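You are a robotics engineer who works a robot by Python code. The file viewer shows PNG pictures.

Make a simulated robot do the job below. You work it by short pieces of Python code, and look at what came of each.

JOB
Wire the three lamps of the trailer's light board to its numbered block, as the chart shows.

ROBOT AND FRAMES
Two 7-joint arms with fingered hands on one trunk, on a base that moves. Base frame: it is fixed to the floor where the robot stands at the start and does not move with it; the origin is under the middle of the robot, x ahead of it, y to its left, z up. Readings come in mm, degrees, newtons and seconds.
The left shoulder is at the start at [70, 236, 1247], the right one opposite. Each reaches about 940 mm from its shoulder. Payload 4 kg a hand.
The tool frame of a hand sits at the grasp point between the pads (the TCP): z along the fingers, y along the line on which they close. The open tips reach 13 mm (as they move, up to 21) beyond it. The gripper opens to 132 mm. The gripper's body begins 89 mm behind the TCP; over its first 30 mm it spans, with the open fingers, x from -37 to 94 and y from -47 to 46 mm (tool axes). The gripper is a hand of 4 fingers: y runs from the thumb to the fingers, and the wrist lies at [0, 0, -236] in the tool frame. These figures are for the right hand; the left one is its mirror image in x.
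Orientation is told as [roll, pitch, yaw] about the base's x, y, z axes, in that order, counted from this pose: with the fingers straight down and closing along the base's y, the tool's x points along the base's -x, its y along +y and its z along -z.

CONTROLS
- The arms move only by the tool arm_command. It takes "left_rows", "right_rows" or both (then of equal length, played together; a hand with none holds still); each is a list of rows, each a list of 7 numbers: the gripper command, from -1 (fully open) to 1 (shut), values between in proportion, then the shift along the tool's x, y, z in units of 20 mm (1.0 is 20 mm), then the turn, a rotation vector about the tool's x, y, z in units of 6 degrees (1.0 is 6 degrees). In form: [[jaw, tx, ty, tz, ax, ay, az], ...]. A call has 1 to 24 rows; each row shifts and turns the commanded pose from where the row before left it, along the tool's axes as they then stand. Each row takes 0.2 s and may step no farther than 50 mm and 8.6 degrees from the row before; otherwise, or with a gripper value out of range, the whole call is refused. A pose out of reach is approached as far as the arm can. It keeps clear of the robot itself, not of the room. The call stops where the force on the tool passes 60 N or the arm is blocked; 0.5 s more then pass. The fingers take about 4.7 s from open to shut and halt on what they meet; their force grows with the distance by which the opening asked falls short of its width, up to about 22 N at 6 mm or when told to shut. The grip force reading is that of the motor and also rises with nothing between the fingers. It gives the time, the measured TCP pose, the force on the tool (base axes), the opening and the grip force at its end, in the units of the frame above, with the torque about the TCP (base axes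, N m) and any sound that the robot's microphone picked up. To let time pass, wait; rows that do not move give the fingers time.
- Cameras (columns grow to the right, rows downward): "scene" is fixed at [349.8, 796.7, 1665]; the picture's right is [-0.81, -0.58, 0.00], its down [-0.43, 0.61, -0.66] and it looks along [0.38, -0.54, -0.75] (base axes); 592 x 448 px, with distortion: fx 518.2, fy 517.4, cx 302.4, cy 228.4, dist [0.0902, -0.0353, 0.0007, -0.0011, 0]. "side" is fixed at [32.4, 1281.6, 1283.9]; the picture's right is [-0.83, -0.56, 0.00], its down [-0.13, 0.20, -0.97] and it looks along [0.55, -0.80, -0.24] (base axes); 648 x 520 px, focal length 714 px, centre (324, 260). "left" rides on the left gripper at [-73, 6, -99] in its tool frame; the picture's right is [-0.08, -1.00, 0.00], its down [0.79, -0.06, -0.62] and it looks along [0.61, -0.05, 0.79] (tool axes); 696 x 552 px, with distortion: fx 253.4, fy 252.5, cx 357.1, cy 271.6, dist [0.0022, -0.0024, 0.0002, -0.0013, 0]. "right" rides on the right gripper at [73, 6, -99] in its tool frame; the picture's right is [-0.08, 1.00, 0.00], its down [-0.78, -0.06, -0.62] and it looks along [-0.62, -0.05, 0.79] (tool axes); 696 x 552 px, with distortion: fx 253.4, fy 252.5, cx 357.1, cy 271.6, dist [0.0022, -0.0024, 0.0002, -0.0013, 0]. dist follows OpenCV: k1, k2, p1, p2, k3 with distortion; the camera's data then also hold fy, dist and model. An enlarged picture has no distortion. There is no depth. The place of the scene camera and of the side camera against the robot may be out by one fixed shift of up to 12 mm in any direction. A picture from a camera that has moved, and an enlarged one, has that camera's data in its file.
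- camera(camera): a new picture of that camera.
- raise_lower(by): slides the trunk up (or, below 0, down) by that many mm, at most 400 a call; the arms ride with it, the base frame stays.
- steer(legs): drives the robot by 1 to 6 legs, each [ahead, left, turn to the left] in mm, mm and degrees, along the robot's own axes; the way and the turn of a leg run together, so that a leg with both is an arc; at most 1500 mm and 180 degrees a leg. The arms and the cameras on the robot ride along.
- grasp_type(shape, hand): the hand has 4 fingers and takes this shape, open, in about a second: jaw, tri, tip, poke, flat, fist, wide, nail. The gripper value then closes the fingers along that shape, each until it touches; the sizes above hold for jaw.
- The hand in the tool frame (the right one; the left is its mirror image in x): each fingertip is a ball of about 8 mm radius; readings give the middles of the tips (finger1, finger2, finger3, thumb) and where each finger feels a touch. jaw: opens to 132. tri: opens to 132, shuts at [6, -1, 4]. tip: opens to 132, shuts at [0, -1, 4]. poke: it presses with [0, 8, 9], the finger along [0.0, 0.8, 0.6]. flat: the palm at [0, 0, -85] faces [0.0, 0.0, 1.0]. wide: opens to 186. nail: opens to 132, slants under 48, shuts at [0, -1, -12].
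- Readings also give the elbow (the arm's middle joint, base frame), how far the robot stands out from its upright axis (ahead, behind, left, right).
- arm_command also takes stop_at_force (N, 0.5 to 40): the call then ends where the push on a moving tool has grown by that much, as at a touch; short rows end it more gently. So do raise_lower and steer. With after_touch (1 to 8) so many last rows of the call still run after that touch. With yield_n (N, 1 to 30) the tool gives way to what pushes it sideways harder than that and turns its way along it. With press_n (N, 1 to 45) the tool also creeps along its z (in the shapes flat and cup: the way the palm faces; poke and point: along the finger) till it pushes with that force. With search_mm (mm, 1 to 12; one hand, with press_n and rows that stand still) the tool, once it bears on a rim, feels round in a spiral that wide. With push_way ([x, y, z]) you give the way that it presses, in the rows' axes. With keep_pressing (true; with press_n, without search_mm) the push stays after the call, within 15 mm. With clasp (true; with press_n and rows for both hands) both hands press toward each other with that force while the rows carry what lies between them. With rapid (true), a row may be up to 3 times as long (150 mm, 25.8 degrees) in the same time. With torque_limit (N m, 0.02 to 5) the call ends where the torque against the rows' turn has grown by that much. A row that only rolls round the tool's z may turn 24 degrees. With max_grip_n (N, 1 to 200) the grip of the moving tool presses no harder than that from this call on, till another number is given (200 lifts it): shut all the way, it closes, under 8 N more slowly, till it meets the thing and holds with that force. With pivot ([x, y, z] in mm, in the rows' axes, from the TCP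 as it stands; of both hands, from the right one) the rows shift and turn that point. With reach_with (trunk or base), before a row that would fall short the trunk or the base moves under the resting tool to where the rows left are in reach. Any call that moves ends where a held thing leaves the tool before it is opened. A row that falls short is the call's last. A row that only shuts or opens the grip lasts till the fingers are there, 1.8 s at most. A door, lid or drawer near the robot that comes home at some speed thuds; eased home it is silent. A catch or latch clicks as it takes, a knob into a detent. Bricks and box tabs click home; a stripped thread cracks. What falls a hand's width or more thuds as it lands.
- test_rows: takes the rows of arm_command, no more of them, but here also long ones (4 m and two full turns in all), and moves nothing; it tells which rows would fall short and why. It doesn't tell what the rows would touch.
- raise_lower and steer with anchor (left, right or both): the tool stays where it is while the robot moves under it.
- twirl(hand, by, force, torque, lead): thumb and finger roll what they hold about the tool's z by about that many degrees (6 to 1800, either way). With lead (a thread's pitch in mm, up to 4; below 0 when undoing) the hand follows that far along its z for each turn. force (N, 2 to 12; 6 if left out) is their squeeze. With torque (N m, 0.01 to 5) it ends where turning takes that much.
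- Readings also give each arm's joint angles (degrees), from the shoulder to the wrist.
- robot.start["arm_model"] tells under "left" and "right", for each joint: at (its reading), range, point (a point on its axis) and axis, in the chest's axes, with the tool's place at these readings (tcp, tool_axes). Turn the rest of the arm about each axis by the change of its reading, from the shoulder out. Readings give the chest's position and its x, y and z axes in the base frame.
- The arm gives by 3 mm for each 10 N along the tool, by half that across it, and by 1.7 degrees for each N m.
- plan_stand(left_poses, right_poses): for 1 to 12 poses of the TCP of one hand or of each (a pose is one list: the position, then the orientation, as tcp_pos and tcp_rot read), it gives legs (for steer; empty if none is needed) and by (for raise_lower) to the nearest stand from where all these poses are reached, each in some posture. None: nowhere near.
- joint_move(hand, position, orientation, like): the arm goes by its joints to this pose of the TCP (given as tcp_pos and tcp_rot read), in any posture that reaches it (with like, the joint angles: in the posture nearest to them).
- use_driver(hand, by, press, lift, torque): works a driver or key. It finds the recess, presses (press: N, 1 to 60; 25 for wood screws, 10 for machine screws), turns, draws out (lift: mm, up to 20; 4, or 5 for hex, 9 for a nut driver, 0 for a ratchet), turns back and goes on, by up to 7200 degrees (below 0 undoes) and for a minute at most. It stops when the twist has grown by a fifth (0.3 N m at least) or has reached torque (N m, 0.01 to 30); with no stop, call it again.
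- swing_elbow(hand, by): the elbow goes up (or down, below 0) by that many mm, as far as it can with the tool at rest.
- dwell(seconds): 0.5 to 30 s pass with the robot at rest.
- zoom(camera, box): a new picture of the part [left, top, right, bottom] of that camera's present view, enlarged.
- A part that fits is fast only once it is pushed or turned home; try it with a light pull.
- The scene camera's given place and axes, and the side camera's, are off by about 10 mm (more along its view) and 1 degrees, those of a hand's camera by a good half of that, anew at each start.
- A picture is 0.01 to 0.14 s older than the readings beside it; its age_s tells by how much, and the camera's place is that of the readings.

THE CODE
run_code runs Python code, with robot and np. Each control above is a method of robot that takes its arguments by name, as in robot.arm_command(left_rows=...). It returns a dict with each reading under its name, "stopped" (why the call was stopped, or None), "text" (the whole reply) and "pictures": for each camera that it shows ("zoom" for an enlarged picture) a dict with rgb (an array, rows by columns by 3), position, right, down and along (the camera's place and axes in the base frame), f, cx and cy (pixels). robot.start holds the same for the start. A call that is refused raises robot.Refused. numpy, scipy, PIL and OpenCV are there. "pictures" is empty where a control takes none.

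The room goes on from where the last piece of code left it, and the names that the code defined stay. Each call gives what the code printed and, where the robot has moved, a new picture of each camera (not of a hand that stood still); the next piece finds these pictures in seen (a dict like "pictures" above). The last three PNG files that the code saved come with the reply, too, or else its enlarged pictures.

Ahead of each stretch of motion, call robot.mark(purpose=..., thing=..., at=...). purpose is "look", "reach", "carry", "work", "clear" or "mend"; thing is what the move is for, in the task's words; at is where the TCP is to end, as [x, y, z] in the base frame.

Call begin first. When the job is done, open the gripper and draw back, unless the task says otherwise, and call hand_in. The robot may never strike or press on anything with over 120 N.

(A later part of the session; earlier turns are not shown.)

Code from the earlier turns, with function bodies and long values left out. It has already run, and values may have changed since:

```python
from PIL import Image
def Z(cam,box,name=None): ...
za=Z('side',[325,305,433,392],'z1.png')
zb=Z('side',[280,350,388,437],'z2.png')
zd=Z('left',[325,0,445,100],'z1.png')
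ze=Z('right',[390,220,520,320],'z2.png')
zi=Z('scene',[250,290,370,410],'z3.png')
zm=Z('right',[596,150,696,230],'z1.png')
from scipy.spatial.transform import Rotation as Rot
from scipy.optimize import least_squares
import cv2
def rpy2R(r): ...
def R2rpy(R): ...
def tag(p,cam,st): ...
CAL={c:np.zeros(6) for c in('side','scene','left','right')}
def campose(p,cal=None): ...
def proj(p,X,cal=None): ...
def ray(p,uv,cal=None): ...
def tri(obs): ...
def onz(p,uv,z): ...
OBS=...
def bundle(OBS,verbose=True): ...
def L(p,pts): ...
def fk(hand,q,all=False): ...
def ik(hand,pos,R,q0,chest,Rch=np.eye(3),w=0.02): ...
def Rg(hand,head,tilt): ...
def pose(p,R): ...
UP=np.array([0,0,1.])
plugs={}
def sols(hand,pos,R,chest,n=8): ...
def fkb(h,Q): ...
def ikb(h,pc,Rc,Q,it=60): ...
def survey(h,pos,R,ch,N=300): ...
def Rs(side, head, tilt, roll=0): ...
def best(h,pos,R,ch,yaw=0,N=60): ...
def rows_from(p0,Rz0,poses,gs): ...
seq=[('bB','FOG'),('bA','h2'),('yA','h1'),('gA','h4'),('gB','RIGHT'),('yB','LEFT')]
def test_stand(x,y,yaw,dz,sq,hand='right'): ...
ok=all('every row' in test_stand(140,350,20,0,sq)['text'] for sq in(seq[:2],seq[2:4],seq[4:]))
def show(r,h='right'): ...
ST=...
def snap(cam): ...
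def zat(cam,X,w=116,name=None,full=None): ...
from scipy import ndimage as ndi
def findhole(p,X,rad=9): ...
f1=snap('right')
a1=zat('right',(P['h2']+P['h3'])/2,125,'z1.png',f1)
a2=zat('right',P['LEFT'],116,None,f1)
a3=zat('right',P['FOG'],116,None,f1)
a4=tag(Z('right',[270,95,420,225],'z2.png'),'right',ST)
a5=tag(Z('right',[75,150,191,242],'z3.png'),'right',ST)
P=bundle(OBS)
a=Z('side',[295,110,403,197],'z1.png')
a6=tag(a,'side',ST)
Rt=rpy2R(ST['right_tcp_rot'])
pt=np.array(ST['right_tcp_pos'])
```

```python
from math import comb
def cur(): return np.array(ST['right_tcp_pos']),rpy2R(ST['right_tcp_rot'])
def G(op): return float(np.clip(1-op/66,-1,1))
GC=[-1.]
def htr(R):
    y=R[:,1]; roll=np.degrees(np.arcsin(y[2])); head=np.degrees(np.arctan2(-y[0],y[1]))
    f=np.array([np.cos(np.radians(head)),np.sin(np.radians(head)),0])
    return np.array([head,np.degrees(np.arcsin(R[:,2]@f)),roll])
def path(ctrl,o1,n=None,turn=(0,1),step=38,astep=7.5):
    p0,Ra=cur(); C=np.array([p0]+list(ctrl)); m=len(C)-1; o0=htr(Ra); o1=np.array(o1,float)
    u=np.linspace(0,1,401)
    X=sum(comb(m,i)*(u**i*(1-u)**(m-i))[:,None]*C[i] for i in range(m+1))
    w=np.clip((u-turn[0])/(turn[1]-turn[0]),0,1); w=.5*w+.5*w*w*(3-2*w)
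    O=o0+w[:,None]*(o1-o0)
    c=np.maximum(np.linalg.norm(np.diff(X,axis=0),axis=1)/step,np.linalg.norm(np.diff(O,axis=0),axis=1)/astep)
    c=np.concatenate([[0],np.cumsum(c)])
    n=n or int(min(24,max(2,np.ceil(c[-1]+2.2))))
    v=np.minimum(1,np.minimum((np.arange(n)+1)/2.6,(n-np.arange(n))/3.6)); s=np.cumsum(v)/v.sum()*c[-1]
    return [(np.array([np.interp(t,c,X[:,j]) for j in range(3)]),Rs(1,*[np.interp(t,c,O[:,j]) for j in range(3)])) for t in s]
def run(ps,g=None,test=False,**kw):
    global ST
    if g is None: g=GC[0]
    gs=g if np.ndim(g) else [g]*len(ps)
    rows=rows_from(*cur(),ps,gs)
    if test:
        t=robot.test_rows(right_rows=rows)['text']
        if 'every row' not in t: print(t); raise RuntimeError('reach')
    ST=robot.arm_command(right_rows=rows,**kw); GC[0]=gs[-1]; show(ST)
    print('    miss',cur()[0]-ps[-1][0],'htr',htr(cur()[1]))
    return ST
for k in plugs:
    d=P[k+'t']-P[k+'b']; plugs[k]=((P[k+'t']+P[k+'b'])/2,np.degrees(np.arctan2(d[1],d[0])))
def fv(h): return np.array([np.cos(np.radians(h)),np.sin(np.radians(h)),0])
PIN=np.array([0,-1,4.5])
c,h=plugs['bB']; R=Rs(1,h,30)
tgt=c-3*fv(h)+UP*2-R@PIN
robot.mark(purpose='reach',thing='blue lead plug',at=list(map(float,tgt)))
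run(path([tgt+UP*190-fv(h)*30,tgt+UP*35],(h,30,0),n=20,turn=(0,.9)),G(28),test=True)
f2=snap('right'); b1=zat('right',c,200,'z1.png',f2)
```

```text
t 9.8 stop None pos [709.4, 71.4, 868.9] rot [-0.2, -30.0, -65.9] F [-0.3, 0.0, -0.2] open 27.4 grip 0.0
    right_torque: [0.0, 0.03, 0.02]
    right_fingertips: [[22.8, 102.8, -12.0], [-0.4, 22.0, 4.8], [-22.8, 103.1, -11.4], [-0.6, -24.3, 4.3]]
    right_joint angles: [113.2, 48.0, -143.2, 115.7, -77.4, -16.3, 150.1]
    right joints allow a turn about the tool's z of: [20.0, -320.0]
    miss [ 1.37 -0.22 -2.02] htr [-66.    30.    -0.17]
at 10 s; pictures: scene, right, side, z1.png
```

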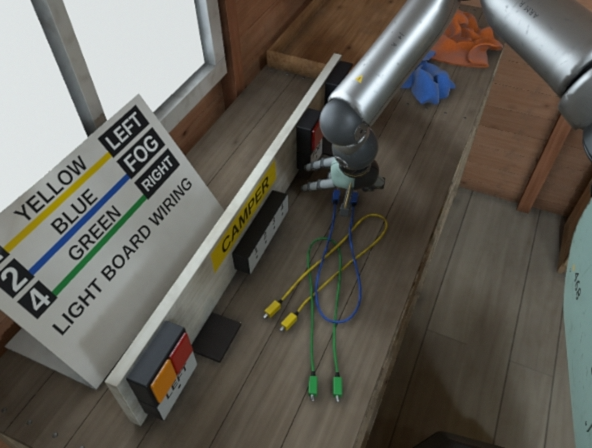

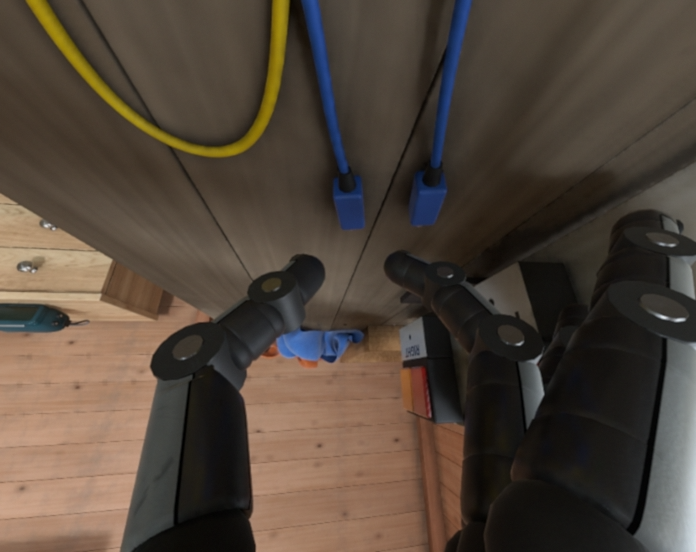

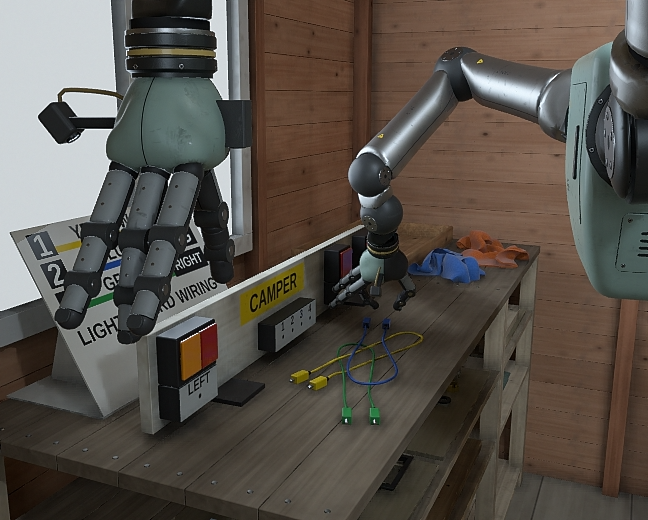

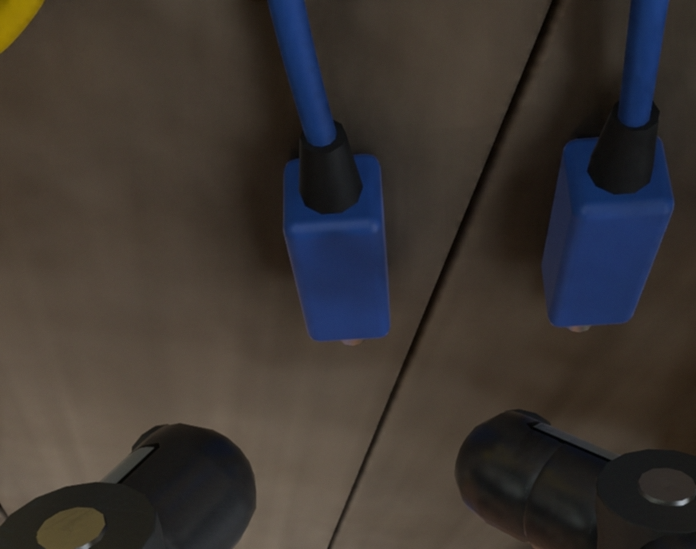

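```python
def cmask(rgb,col):
    im=ndi.gaussian_filter(rgb.astype(float),(.7,.7,0)); r,g,b=im[...,0],im[...,1],im[...,2]
    s={'b':(b-r)/(b+r+10)-.22,'g':(g-r)/(g+r+10)-.17,'y':(np.minimum(r,g)-b)/(g+b+10)-.38}[col]
    return s>0
DIRS=np.radians(np.arange(0,360,10)+3)
def sil(p,col,X,parts=1):
    m=ndi.binary_opening(cmask(p['rgb'],col),iterations=2); lab,n=ndi.label(m); uv=proj(p,X)
    yy,xx=np.nonzero(m); i=np.argmin((xx-uv[0])**2+(yy-uv[1])**2); yy,xx=np.nonzero(lab==lab[yy[i],xx[i]])
    hull=cv2.convexHull(np.stack([xx,yy],1).astype(np.float32))[:,0]
    d=np.stack([np.cos(DIRS),np.sin(DIRS)],1); hh=((hull-[p['cx'],p['cy']])@d.T).max(0)+.2
    N=np.concatenate([d,-hh[:,None]/p['f']],1); return N/np.linalg.norm(N,axis=1)[:,None]
SG=np.array([[a,b,c] for a in(-1,1) for b in(-1,1) for c in(-1,1)])
DIM=np.array([30,15,14,1.8])
def Rp(head,pitch=0,roll=0): return Rot.from_euler('ZYX',[head,-pitch,roll],degrees=True).as_matrix()
def silres(p,N,c,R,dim=None,cal=None):
    dim=DIM if dim is None else dim
    o,Rc=campose(p,cal); C=(c+(SG*(dim[:3]/2-dim[3]))@R.T-o)@Rc
    return (C@N.T).max(0)+dim[3]
SIL={'bB':[b1,a5,ze,za],'bA':[b1,a5,ze,za],'gA':[a4,zm,zd,zb,zi],'gB':[a4,zm,zd,zb,zi],'yA':[a4,zb,zi],'yB':[a4,zb,zi]}
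SIL={k:[(p,sil(p,k[0],plugs[k][0])) for p in v] for k,v in SIL.items()}
def tipw(i,st=None):
    st=st or ST; return np.array(st['right_tcp_pos'])+rpy2R(st['right_tcp_rot'])@np.array(st['right_fingertips'][i])
KNOWN=[(b1,(193,488),tipw(3),3.),(b1,(518,472),tipw(1),3.)]
for t,uv in zip([[22.6, 101.5, -10.6], [0.1, 74.7, 5.6], [-23.6, 101.2, -10.9]],[(407,402),(325,460),(189,395)]): KNOWN.append((a6,uv,pt+Rt@np.array(t),5.))
for k in list(OBS):
    if k[0] in 'bgy' and len(k)==3: del OBS[k]
PL={k:np.array([c[0],c[1],h]) for k,(c,h) in plugs.items()}; ZC=[830.]
def bundle2():
    global P,DIM
    names=list(OBS); cams=list(CAL); pk=list(SIL)
    X0=np.concatenate([CAL[c] for c in cams]+[P[n] for n in names]+[PL[k] for k in pk]+[DIM,ZC])
    def unpack(x):
        cal={c:x[6*i:6*i+6] for i,c in enumerate(cams)}
        Pp={n:x[24+3*i:27+3*i] for i,n in enumerate(names)}; o=24+3*len(names)
        return cal,Pp,{k:x[o+3*i:o+3*i+3] for i,k in enumerate(pk)},x[-5:-1],x[-1]
    def res(x):
        cal,Pp,pl_,dim,zc=unpack(x); r=[]
        for c in cams: r.append(cal[c]/(np.array([8,8,14,.8,.8,.8]) if c in('side','scene') else np.array([3.5,3.5,7,.45,.45,.45])))
        for n in names:
            for p,uv in OBS[n]: r.append((proj(p,Pp[n],cal)-uv)/p.get('sig',1.5))
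        for p,uv,X,s in KNOWN: r.append((proj(p,X,cal)-uv)/s)
        for k in pk:
            for p,N in SIL[k]: r.append(silres(p,N,np.array([*pl_[k][:2],zc]),Rp(pl_[k][2]),dim,cal)/(.7 if p is b1 else 1.5))
        zs=np.array([Pp[n][2] for n in('LEFT','FOG','RIGHT','h1','h2','h3','h4')]); r.append((zs-zs.mean())/0.2)
        return np.concatenate(r)
    s=least_squares(res,X0,loss='soft_l1',f_scale=2,max_nfev=8)
    cal,Pp,pl_,DIM,ZC[0]=unpack(s.x); CAL.update(cal); P.update(Pp); PL.update(pl_)
    print(CAL,'DIM',DIM,'ZC',ZC)
    for n in('LEFT','FOG','RIGHT','h1','h2','h3','h4'): print(n,P[n],[round(float(np.linalg.norm(proj(p,P[n])-uv)),1) for p,uv in OBS[n]])
    for k in pk: print(k,PL[k],[round(float(np.sqrt((silres(p,N,np.array([*PL[k][:2],ZC[0]]),Rp(PL[k][2]))**2).mean())),2) for p,N in SIL[k]])
    print([proj(p,X)-uv for p,uv,X,s in KNOWN])
bundle2()
b2=zat('side',c+UP*25,108,'z1.png')
print([proj(b2,tipw(i)) for i in range(4)])
```

```text
{'side': array([-7.49, 25.4 , 13.52,  1.65,  0.38,  0.91]), 'scene': array([10.65, 15.77, 26.21, -0.02,  0.21,  1.32]), 'left': array([-5.43, -0.68, -8.15,  0.22, -0.49, -0.26]), 'right': array([ 0.89, -3.03,  5.84,  0.03, -0.23, -0.09])} DIM [30.33 16.08 19.63  5.23] ZC [np.float64(827.1868734645374)]
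LEFT [709.25 605.95 866.66] [3.3, 0.7, 1.2, 3.3]
FOG [830.1   35.42 866.72] [2.3, 0.7, 2.2, 1.9]
RIGHT [ 868.17 -145.98  866.81] [3.0, 0.7, 1.1]
h1 [765.86 338.1  866.71] [1.3, 0.7, 1.3]
h2 [774.01 299.1  866.74] [1.0, 0.5, 1.4]
h3 [782.33 260.01 866.75] [1.0, 0.5, 1.2]
h4 [790.82 220.53 866.71] [1.2, 1.0, 1.8, 1.8]
bB [709.63  68.04 -64.69] [0.6, 0.55, 0.75, 67.69]
bA [746.17  84.01 -68.4 ] [0.72, 0.6, 0.67, 66.59]
gA [547.32 476.42 122.3 ] [0.6, 0.8, 0.43, 31.65, 0.36]
gB [513.39 455.07 122.44] [0.75, 0.8, 0.41, 43.57, 0.36]
yA [689.04 395.35  84.2 ] [0.46, 1.14, 0.54]
yB [649.33 399.92  85.62] [0.41, 1.16, 0.55]
[array([-8.73, -1.13]), array([-4.28, -7.3 ]), array([ -0.53, -54.42]), array([  0.16, -46.65]), array([ -4.47, -50.47])]
[array([  2.68, 237.94]), array([253.99, 230.66]), array([ 19.36, 142.94]), array([392.37, 233.37])]
at 10 s; pictures: z1.png
```

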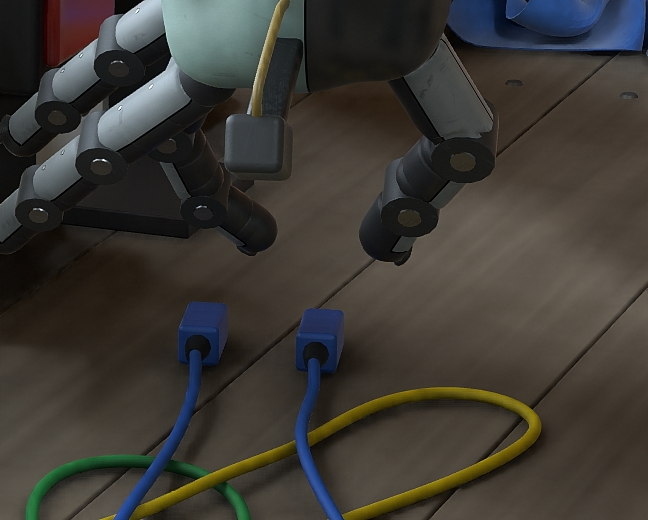

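```python
def disk(r): r=max(1,int(round(r))); return cv2.getStructuringElement(cv2.MORPH_ELLIPSE,(2*r+1,2*r+1))
def pmask(p,col,X):
    o,Rc=campose(p); s=p['f']/((X-o)@Rc[:,2])
    m0=cmask(p['rgb'],col).astype(np.uint8); m=cv2.morphologyEx(m0,cv2.MORPH_OPEN,disk(3.2*s))>0
    lab,n=ndi.label(m); uv=proj(p,X)
    yy,xx=np.nonzero(m); i=np.argmin((xx-uv[0])**2+(yy-uv[1])**2); core=lab==lab[yy[i],xx[i]]
    l0,_=ndi.label(ndi.binary_opening(m0,iterations=2)); return l0==l0[yy[i],xx[i]]
for k in('bA','bB'): SIL[k]=SIL[k][:3]
for k in('gA','gB'): SIL[k]=[s for s in SIL[k] if s[0] is not zb]
KNOWN+=[(b2,(252,229),tipw(1),4.),(b2,(386,235),tipw(3),4.)]
DIM=np.array([30,15,14,1.8]); bundle2(); bundle2()
def draw(p,c,R,img=None,col=(255,0,0)):
    img=np.ascontiguousarray(p['rgb'].copy()) if img is None else img
    C=proj(p,c+(SG*DIM[:3]/2)@R.T)
    for i in range(8):
        for j in range(i):
            if np.abs(SG[i]-SG[j]).sum()==2: cv2.line(img,tuple(int(round(v)) for v in C[i]),tuple(int(round(v)) for v in C[j]),col,1)
    for s in(-25,25): cv2.circle(img,tuple(int(round(v)) for v in proj(p,c+R[:,0]*s)),3,col,1)
    return img
def pc(k): return np.array([*PL[k][:2],ZC[0]]),Rp(PL[k][2])
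Image.fromarray(draw(b1,*pc('bA'),draw(b1,*pc('bB')))).save('z1.png')
Image.fromarray(draw(zb,*pc('yA'),draw(zb,*pc('gB')))).save('z2.png')
```

```text
{'side': array([-5.02,  4.64, -9.44,  0.77,  0.23,  0.22]), 'scene': array([ 5.67,  1.86, 20.72, -0.79,  0.49,  0.96]), 'left': array([-4.9 ,  0.05, -8.62,  0.15, -0.41, -0.32]), 'right': array([ 0.36, -3.43,  6.79,  0.09, -0.24, -0.07])} DIM [30.13 14.03 14.53  2.44] ZC [np.float64(826.1633077262169)]
LEFT [710.59 606.83 864.35] [1.5, 0.5, 0.9, 0.1]
FOG [830.85  34.11 864.32] [0.3, 1.0, 0.7, 0.1]
RIGHT [ 868.7  -146.3   864.32] [0.7, 0.0, 0.3]
h1 [767.33 337.26 864.36] [0.4, 0.7, 0.6]
h2 [775.4  298.14 864.37] [0.5, 0.5, 0.3]
h3 [783.64 258.95 864.36] [0.4, 0.5, 0.3]
h4 [791.78 219.74 864.37] [0.9, 0.5, 0.4, 0.2]
bB [709.32  66.84 -65.76] [0.11, 0.17, 0.27]
bA [746.28  83.01 -65.58] [0.2, 0.17, 0.17]
gA [546.66 475.68 122.71] [0.21, 0.47, 0.13, 0.17]
gB [512.69 454.16 122.84] [0.21, 0.52, 0.1, 0.2]
yA [688.88 394.98  83.67] [0.18, 0.3, 0.36]
yB [648.96 399.24  84.91] [0.17, 0.4, 0.33]
[array([-6.18,  2.73]), array([ 0.93, -3.67]), array([ 0.6 , -0.55]), array([3.  , 0.52]), array([ 2.08, -0.53]), array([-1.27, -1.63]), array([ 0.78, -2.98])]
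{'side': array([-5.02,  4.64, -9.44,  0.77,  0.23,  0.22]), 'scene': array([ 5.67,  1.86, 20.72, -0.79,  0.49,  0.96]), 'left': array([-4.9 ,  0.05, -8.62,  0.15, -0.41, -0.32]), 'right': array([ 0.36, -3.43,  6.79,  0.09, -0.24, -0.07])} DIM [30.13 14.03 14.53  2.44] ZC [np.float64(826.163307911108)]
LEFT [710.59 606.83 864.35] [1.5, 0.5, 0.9, 0.1]
FOG [830.85  34.11 864.32] [0.3, 1.0, 0.7, 0.1]
RIGHT [ 868.7  -146.3   864.32] [0.7, 0.0, 0.3]
h1 [767.33 337.26 864.36] [0.4, 0.7, 0.6]
h2 [775.4  298.14 864.37] [0.5, 0.5, 0.3]
h3 [783.64 258.95 864.36] [0.4, 0.5, 0.3]
h4 [791.78 219.74 864.37] [0.9, 0.5, 0.4, 0.2]
bB [709.32  66.84 -65.76] [0.11, 0.17, 0.27]
bA [746.28  83.01 -65.58] [0.2, 0.17, 0.17]
gA [546.66 475.68 122.71] [0.21, 0.47, 0.13, 0.17]
gB [512.69 454.16 122.84] [0.21, 0.52, 0.1, 0.2]
yA [688.88 394.98  83.67] [0.18, 0.3, 0.36]
yB [648.96 399.24  84.91] [0.17, 0.4, 0.33]
[array([-6.18,  2.73]), array([ 0.93, -3.67]), array([ 0.6 , -0.55]), array([3.  , 0.52]), array([ 2.08, -0.53]), array([-1.27, -1.63]), array([ 0.78, -2.98])]
at 10 s; pictures: z1.png, z2.png
```

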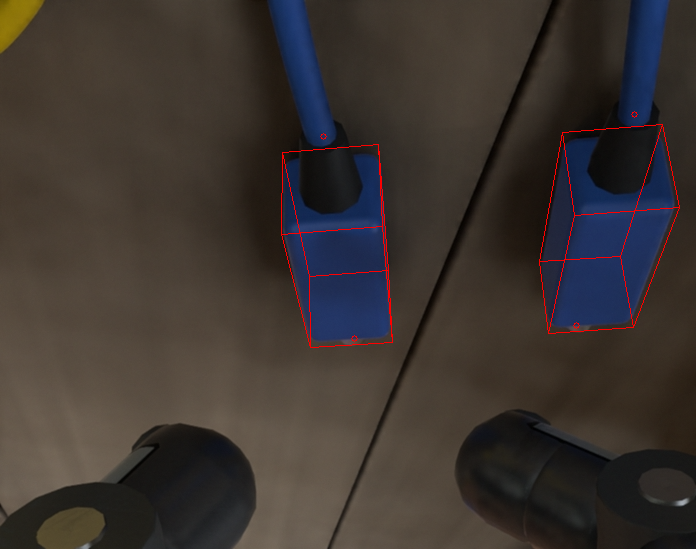

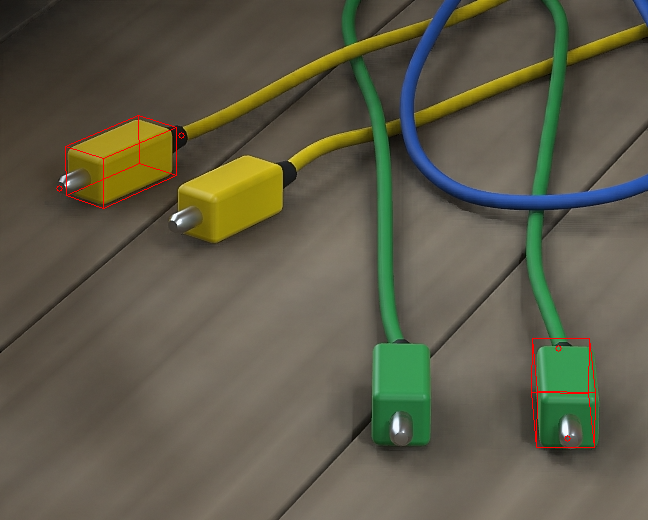

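```python
DIM=np.array([30,14,14.2,2.2])
def gtarget(k,back=3,dz=1.6):
    c,_=pc(k); h=PL[k][2]; R=Rs(1,h,30)
    return c-back*fv(h)+UP*dz-R@PIN,h
tgt,h=gtarget('bB')
run(path([tgt],(h,30,0),n=7),stop_at_force=2.5)
f3=snap('right'); b3=zat('right',pc('bB')[0],150,'z1.png',f3)
Image.fromarray(draw(b3,*pc('bB'))).save('z1.png')
b4=zat('side',pc('bB')[0]+UP*10,108,'z2.png')
print([tipw(i) for i in range(4)])
```

```text
t 12.1 stop stopped in row 7 (right hand): the force on the tool changed by as much as was asked; the commanded pose now lies on the row's line, as far along as the tool got pos [705.6, 70.2, 837.5] rot [-0.2, -30.0, -65.9] F [-0.4, -0.4, 0.5] open 27.2 grip 0.1
    right_torque: [0.03, -0.01, 0.01]
    right_fingertips: [[22.8, 102.8, -12.0], [-0.4, 22.0, 4.8], [-22.8, 103.1, -11.4], [-0.2, -22.6, 4.3]]
    right_touch: [-, [3.1, 35.0, 1.8], -, -]
    right_joint angles: [108.2, 46.9, -143.3, 113.3, -74.5, -19.1, 150.4]
    right joints allow a turn about the tool's z of: [20.0, -320.0]
    stopped in row 7 (right hand): the force on the tool changed by as much as was asked; the commanded pose now lies on the row's line, as far along as the tool got
    miss [-2.48 -1.84  5.84] htr [-66.    30.    -0.17]
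[array([789.04, 135.53, 836.18]), array([726.8 ,  76.63, 833.48]), array([805.56,  99.33, 858.46]), array([685.89,  58.88, 833.94])]
at 12 s; pictures: scene, right, side, z1.png, z2.png
```

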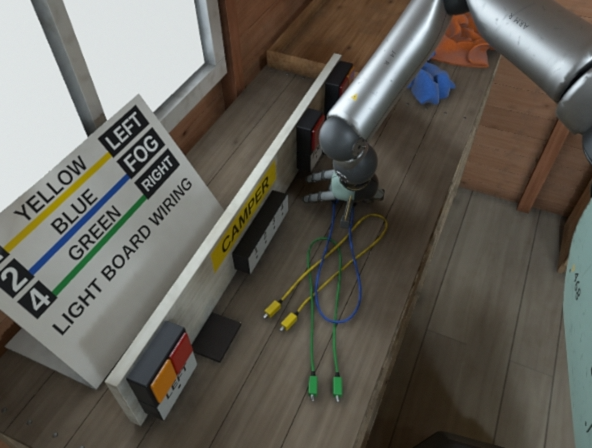

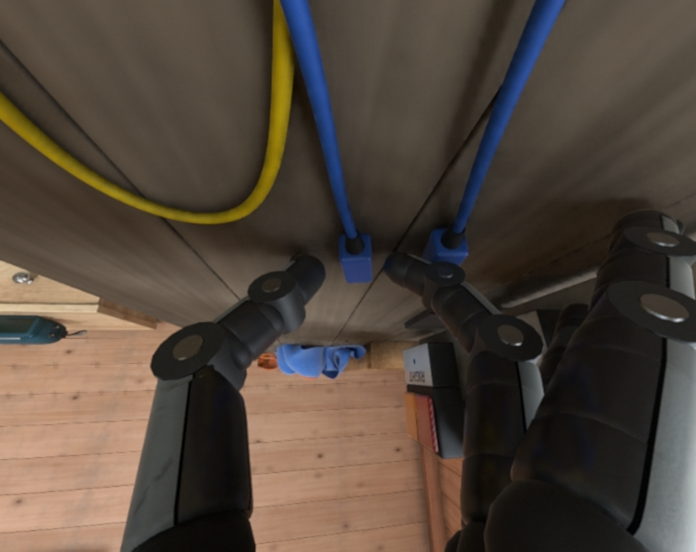

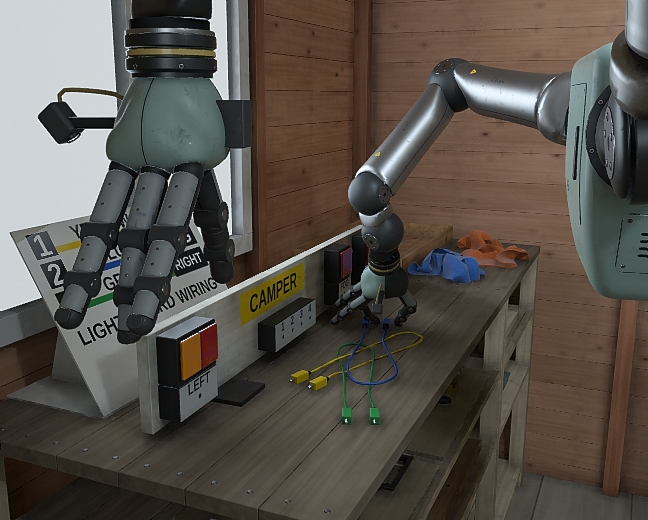

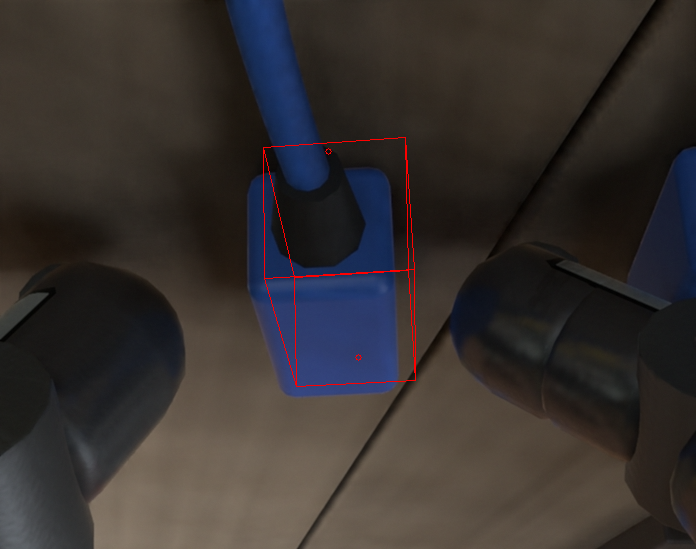

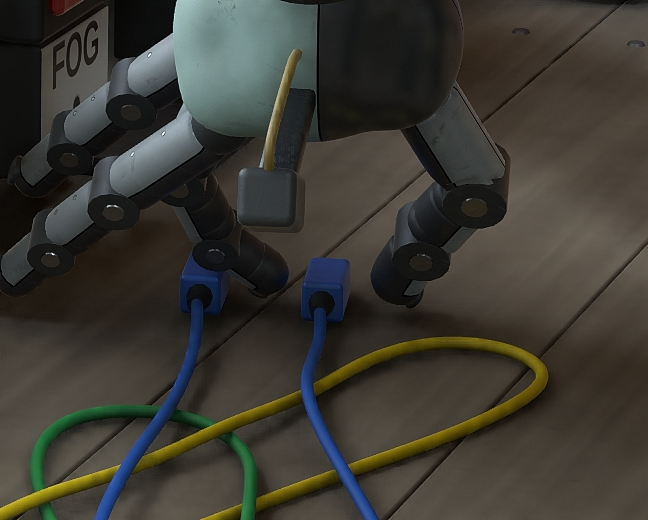

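```python
def fitplug(obs,c0,head,pitch=0,roll=0,sp=(30,30,30),sa=(20,.5,.5)):
    x0=np.array([*c0,head,pitch,roll],float); sg=np.array([*sp,*sa])
    def res(x): return np.concatenate([silres(p,N,x[:3],Rp(*x[3:]))/.25 for p,N in obs]+[(x-x0)/sg])
    s=least_squares(res,x0,loss='soft_l1'); return s.x,float(np.sqrt((s.fun[:-6]**2).mean())*.25)
def intool(X): p,R=cur(); return R.T@(X-p)
x,e=fitplug([(b3,sil(b3,'b',pc('bB')[0]))],pc('bB')[0],PL['bB'][2]); print(x,e,x[:3]-pc('bB')[0],intool(x[:3]))
print([proj(b4,tipw(i)) for i in (1,3)], b4['f']/1450)
for i in range(3):
    r=robot.camera(camera='right'); print(r['pictures']['right']['position'], r.get('right_tcp_pos'))
print(ST['chest position'],ST['robot x, y, heading'])
```

```text
[707.77  65.72 827.9  -65.93   0.     0.12] 0.07197243209078023 [-1.55 -1.12  1.74] [ 0.49  0.19 10.8 ]
[array([266.72, 265.52]), array([397.68, 271.3 ])] 2.955931034482759
[665.1 176.5 885.9] None
[665.1 176.5 885.9] None
[665.1 176.5 885.9] None
[149.1, 348.7, 1245.5] [144.5, 352.8, 20.0]
at 12 s; pictures: none, as the robot has not moved
```

```python
p,R=cur()
ps=[(p-UP*d,R) for d in(0.3,1,2.4,3.9,3.9,3.9)]
run(ps,[G(17)]*5+[1.])
f3=snap('right'); b3=zat('right',pc('bB')[0],150,'z1.png',f3)
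x,e=fitplug([(b3,sil(b3,'b',pc('bB')[0]))],pc('bB')[0],PL['bB'][2],sa=(20,10,10)); print(x,e,intool(x[:3]))
Image.fromarray(draw(b3,x[:3],Rp(*x[3:]))).save('z1.png')
b4=zat('side',pc('bB')[0]+UP*10,108,'z2.png')
```

```text
t 14.8 stop None pos [705.5, 71.6, 835.5] rot [0.1, -29.8, -66.0] F [0.5, 0.6, 1.7] open 9.3 grip 21.9
    right_mean force: [-0.65, -0.35, 3.3]
    right_torque: [0.02, -0.05, 0.0]
    right_fingertips: [[23.4, 91.8, -3.8], [0.0, 12.0, 4.4], [-22.5, 89.4, -3.3], [0.4, -13.0, 3.0]]
    right_touch: [[25.8, 91.6, 2.0], [-0.1, 6.7, 4.8], -, [0.5, -7.3, 3.7]]
    right_joint angles: [107.8, 46.8, -143.2, 113.2, -74.3, -19.6, 150.6]
    right joints allow a turn about the tool's z of: [20.0, -320.0]
    miss [-0.1  1.4  1.9] htr [-65.95  29.8    0.09]
[705.87  73.1  829.9  -66.9   -4.69  -0.76] 0.3158050351937545 [3.85 0.94 4.26]
at 15 s; pictures: scene, right, side, z1.png, z2.png
```

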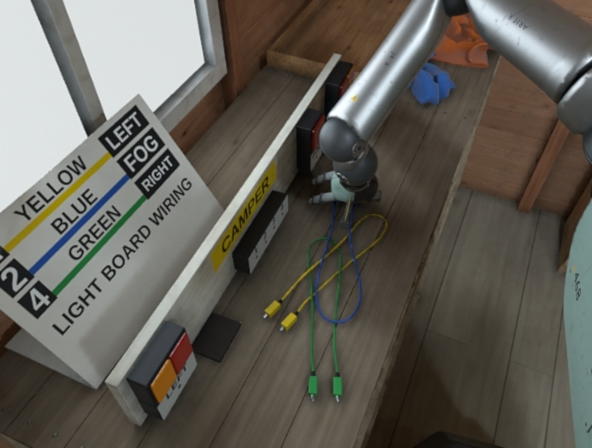

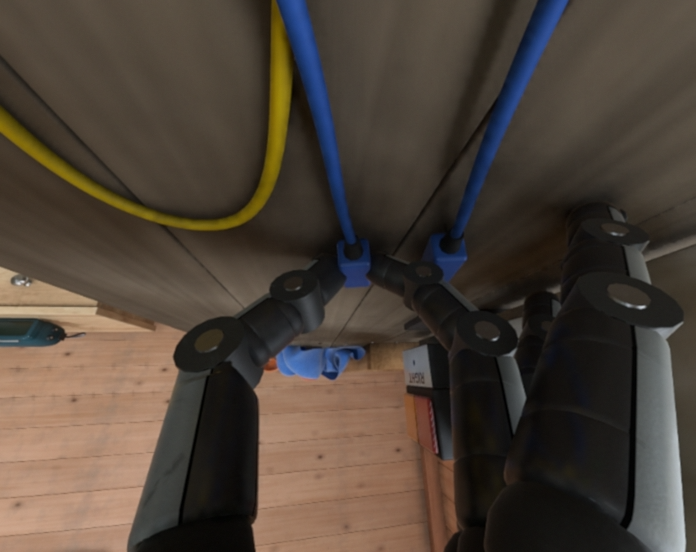

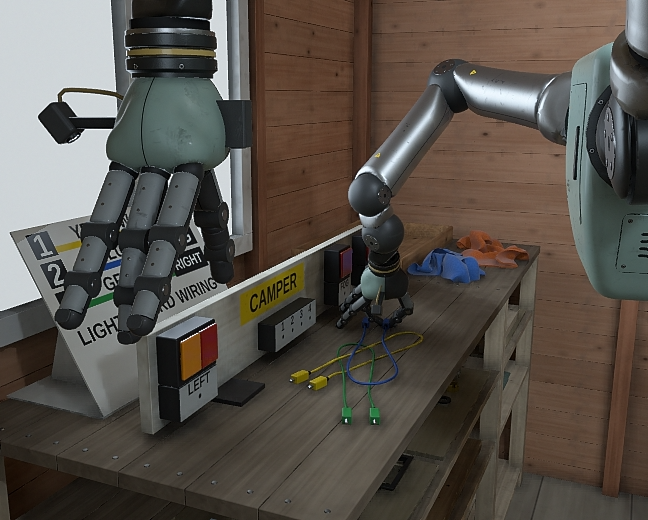

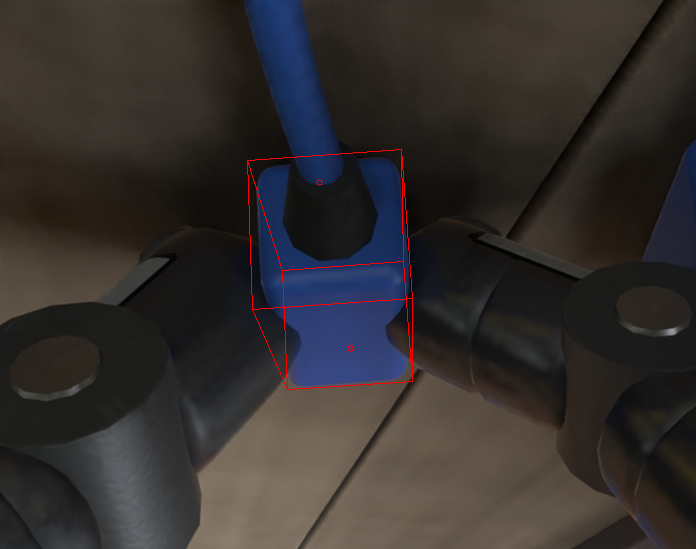

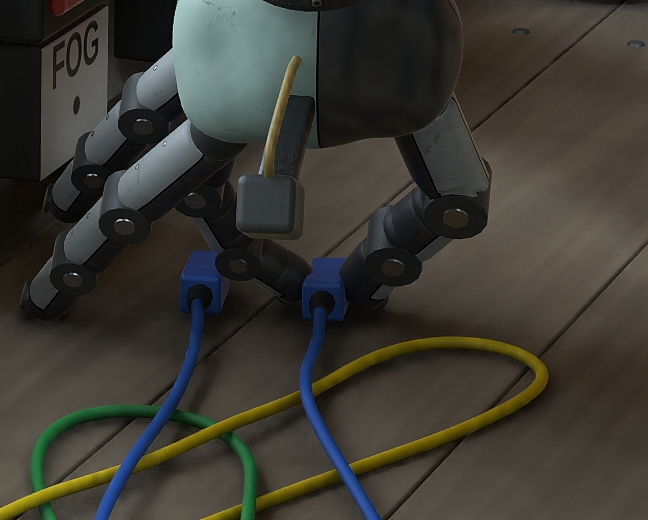

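```python
d=P['LEFT']-P['RIGHT']; HB=np.degrees(np.arctan2(-d[0],d[1])); nB=fv(HB); lB=np.cross(UP,nB); print(HB)
CT=np.array([-0.3,0,9.2])   # plug centre in the tool
def itarget(hole,gap,o=None,ct=None):
    R=Rs(1,*(o or (HB,30,0))); return P[hole]-(25+gap)*nB-R@(CT if ct is None else ct)
p,R=cur(); t=itarget('FOG',20)
robot.mark(purpose='carry',thing='blue lead plug to the FOG lamp',at=list(map(float,itarget('FOG',0))))
run(path([p+UP*60,t-nB*35+UP*10,t],(HB,30,0),turn=(.08,.9)),test=True)
f3=snap('right'); cw=cur()[0]+cur()[1]@CT; b3=zat('right',cw+nB*10,150,'z1.png',f3)
b4=zat('side',cw,108,'z2.png')
print(findhole(b3,P['FOG']))
```

```text
11.855854862729677
t 18.2 stop None pos [783.3, 23.6, 873.3] rot [0.1, -30.1, 11.6] F [-0.4, 0.7, -0.4] open 9.9 grip 9.7
    right_torque: [0.02, 0.02, -0.01]
    right_fingertips: [[23.7, 76.4, 3.9], [0.0, 12.0, 4.4], [-22.6, 76.8, 3.5], [-0.1, -13.8, 2.5]]
    right_touch: [-, [1.3, 6.8, 5.0], -, [0.0, -7.9, 4.1]]
    right_joint angles: [104.1, 94.5, -122.4, 112.3, -44.5, -19.3, 18.4]
    right joints allow a turn about the tool's z of: [150.0, -190.0]
    miss [ 1.24 -0.26  1.16] htr [11.65 30.1   0.09]
(array([369.77, 367.95]), array([0.39, 1.86]), array([6.31, 6.6 ]))
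at 18 s; pictures: scene, right, side, z1.png, z2.png
```

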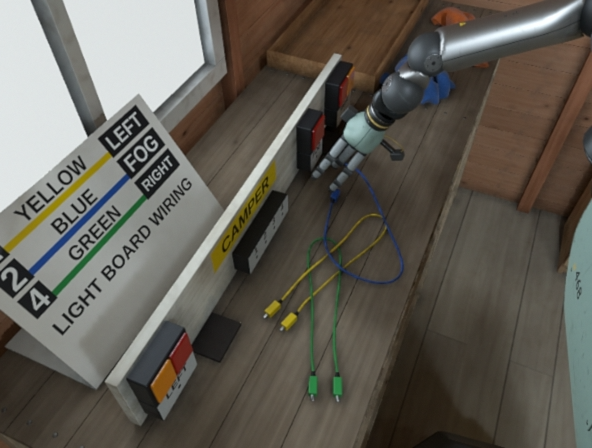

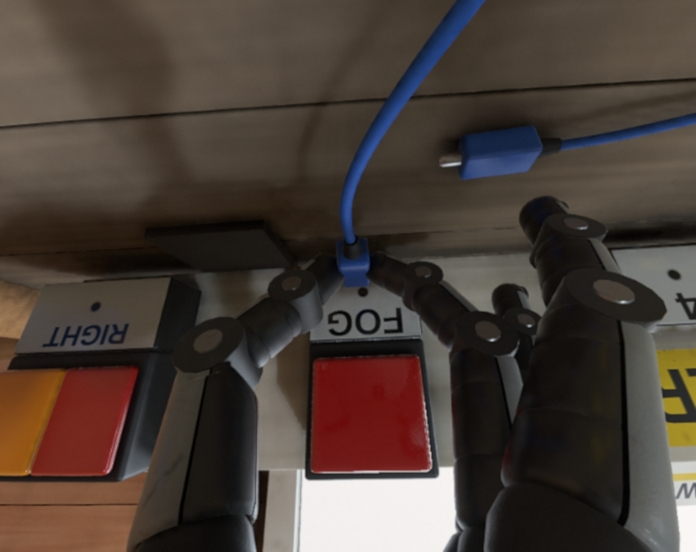

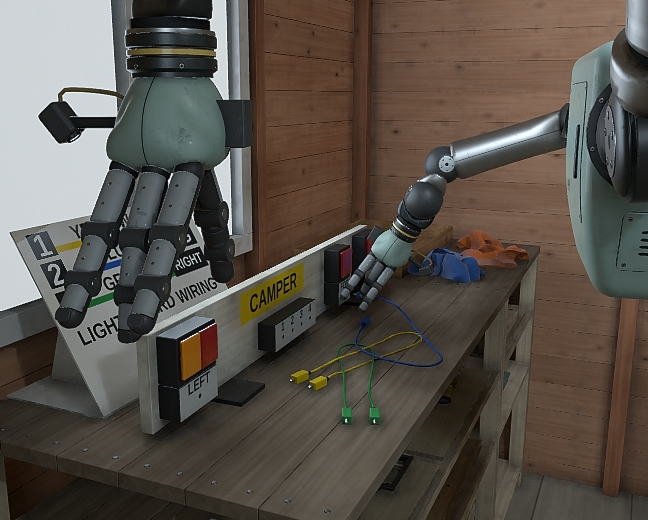

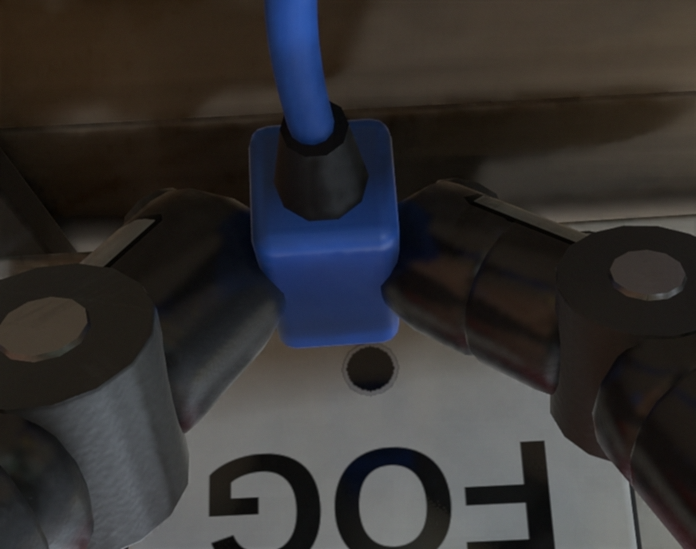

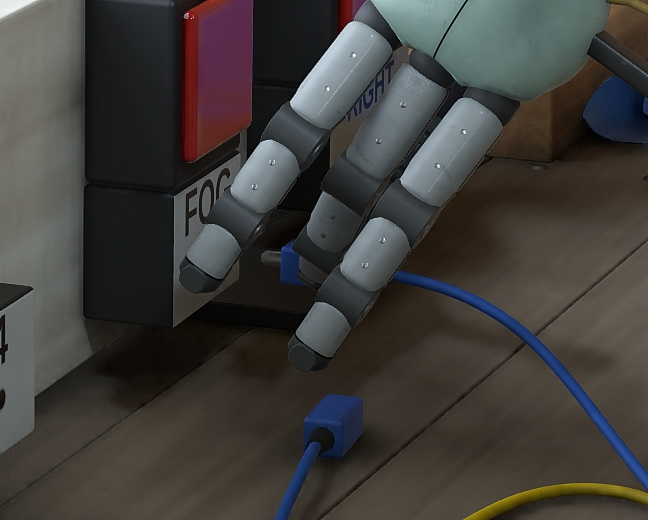

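```python
def fitheld(p,col,pts=(),ct=None,o=None):
    pc_,R=cur(); ht=htr(R); c0=pc_+R@(CT if ct is None else ct); N=sil(p,col,c0+UP*7)
    x0=np.array([*c0,ht[0],ht[1]-30,ht[2]]); f=fv(ht[0])
    def res(x):
        Rr=Rp(*x[3:]); r=silres(p,N,x[:3],Rr); r=np.where(r>0,r*.6,r)/.2
        rr=[r,(x[:3]-c0)/5,[(x[:3]-c0)@f/.5],(x[3:]-x0[3:])/[3,6,6]]
        for q,uv,s,sg in pts: rr.append((proj(q,x[:3]+Rr[:,0]*s)-uv)/sg)
        return np.concatenate(rr)
    s=least_squares(res,x0,loss='soft_l1'); x=s.x
    print('plug',x,'in tool',intool(x[:3]),'rms',np.sqrt((s.fun[:36]**2).mean())*.2,s.fun[43:])
    return x
def holeat(p,uv,hole):
    o,d=ray(p,uv); return o+d*((P[hole]-o)@nB)/(d@nB)
def bf(v): return np.array([v@nB,v@lB,v[2]])
x=fitheld(b3,'b')
x=fitheld(b3,'b',[(b3,(314,128),-25,3)])
Image.fromarray(draw(b3,x[:3],Rp(*x[3:]))).save('z1.png')
Image.fromarray(draw(b4,x[:3],Rp(*x[3:]))).save('z2.png')
H=holeat(b3,findhole(b3,P['FOG'])[0],'FOG'); tip=x[:3]+Rp(*x[3:])[:,0]*25
print(H,bf(H-tip))
for k in('RIGHT','h4'):
    z=zat('right',P[k],116,None,f3); hh=findhole(z,P[k]); print(k,hh, None if hh is None else bf(holeat(z,hh[0],k)-P[k]))
print('FOG',bf(H-P['FOG']))
print([proj(b4,tipw(i)) for i in (0,2)])
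```

```text
plug [769.91  20.94 874.6    9.2  -13.54   0.28] in tool [11.16  0.1  -7.97] rms 0.44172379650256866 []
plug [780.74  22.47 869.56   9.88  -5.99   0.05] in tool [ 4.24 -0.6   1.86] rms 0.9229193569904193 [0.21 7.03]
[830.79  34.4  866.29] [26.59  2.25 -0.67]
RIGHT (array([358.71, 283.89]), array([1.4 , 1.39]), array([5.01, 7.63])) [0.   2.05 1.53]
h4 (array([562.05, 296.88]), array([1.27, 2.41]), array([5.32, 8.44])) [ 0.   -0.05  2.59]
FOG [-0.    0.3   1.97]
[array([314.45, 344.84]), array([204.98, 266.57])]
at 18 s; pictures: z1.png, z2.png
```

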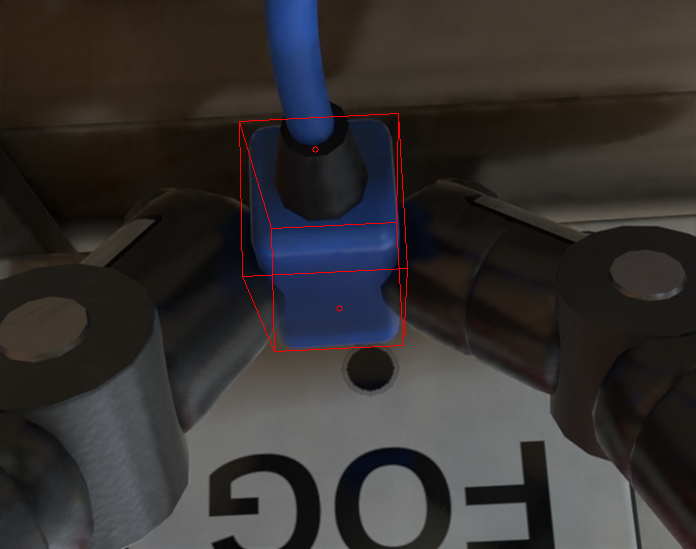

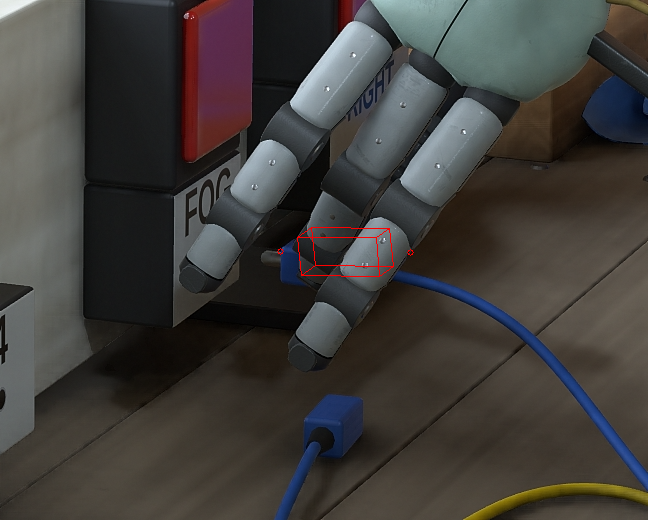

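```python
def cmask(rgb,col):
    im=ndi.gaussian_filter(rgb.astype(float),(.7,.7,0)); r,g,b=im[...,0],im[...,1],im[...,2]
    s={'b':(b-r)/(b+r+10)-.22,'g':(g-r)/(g+r+10)-.17,'y':(np.minimum(r,g)-b)/(g+b+10)-.38}[col]
    v={'b':b,'g':g,'y':r}[col]
    return (s>0)&(v>.55*np.median(v[s>0]))&((g>18)|(col!='b'))
x=fitheld(b3,'b')
x=fitheld(b3,'b',[(b3,(314,128),-25,3)])
im=draw(b3,x[:3],Rp(*x[3:])); m=cmask(b3['rgb'],'b'); im[m&~ndi.binary_erosion(m)]=(255,255,0)
Image.fromarray(im).save('z1.png')
Image.fromarray(draw(b4,x[:3],Rp(*x[3:]))).save('z2.png')
tip=x[:3]+Rp(*x[3:])[:,0]*25
print(H,bf(H-tip))
```

```text
plug [788.62  23.59 865.84  10.2   -1.12  -1.17] in tool [-0.76 -1.1   9.07] rms 0.07762886908743821 []
plug [788.88  23.63 865.69  10.21  -0.77  -1.17] in tool [-0.92 -1.11  9.32] rms 0.0746368188213871 [-0.05  0.87]
[830.79  34.4  866.29] [18.24  2.65  0.93]
at 18 s; pictures: z1.png, z2.png
```

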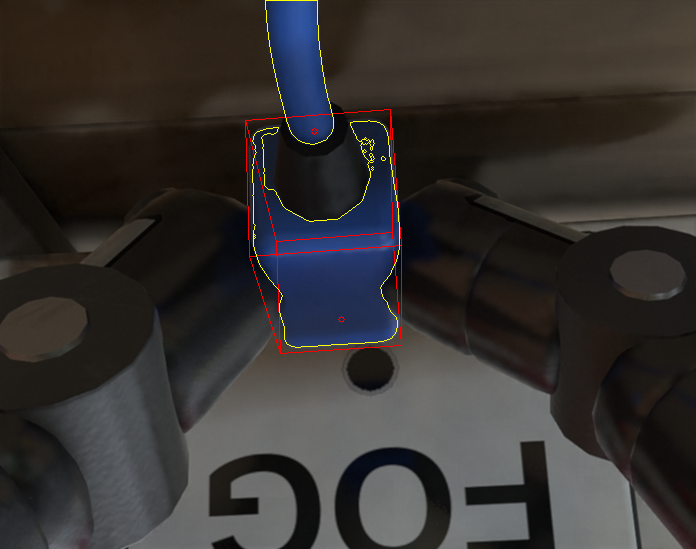

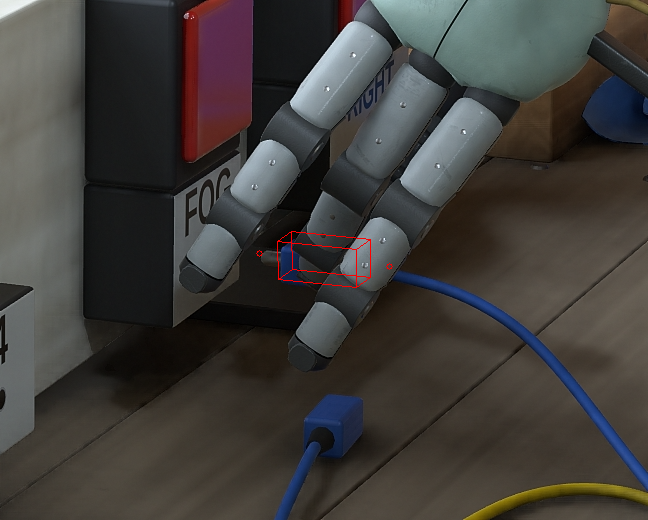

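```python
def aim(x,H,gap,roll=None):
    p,R=cur(); Rr=Rp(*x[3:]); tipt=R.T@(x[:3]+25*Rr[:,0]-p); o=htr(R)
    o1=np.array([o[0]+HB-x[3],o[1]-x[4],o[2] if roll is None else roll]); R1=Rs(1,*o1)
    return H-gap*nB-R1@tipt,o1
CT=intool(x[:3])
t,o1=aim(x,H,2.5)
run(path([t-nB*6,t],o1,n=4),stop_at_force=3)
f3=snap('right'); cw=cur()[0]+cur()[1]@CT; b3=zat('right',cw+nB*10,150,'z1.png',f3)
b4=zat('side',cw,108,'z2.png'); b5=zat('scene',cw+nB*15,98,'z3.png')
x=fitheld(b3,'b'); tip=x[:3]+Rp(*x[3:])[:,0]*25; print(bf(H-tip))
```

```text
t 19.4 stop None pos [798.7, 28.5, 872.5] rot [0.1, -30.6, 13.6] F [0.1, 0.5, -0.2] open 9.9 grip 9.8
    right_torque: [-0.02, 0.02, -0.03]
    right_fingertips: [[23.7, 76.4, 3.9], [0.0, 12.0, 4.4], [-22.6, 76.8, 3.5], [-0.1, -13.8, 2.5]]
    right_touch: [-, [0.7, 6.4, 4.9], -, [-1.0, -6.8, 4.1]]
    right_joint angles: [103.4, 92.1, -122.5, 109.6, -42.6, -17.6, 16.7]
    right joints allow a turn about the tool's z of: [150.0, -180.0]
    miss [ 0.5  -0.04 -1.32] htr [13.65 30.6   0.09]
plug [804.37  29.75 865.84  12.12  -0.29  -1.29] in tool [-1.61 -0.14  8.68] rms 0.06005958394278807 []
[ 1.82 -0.99  0.57]
at 19 s; pictures: scene, right, side, z1.png, z2.png, z3.png
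```

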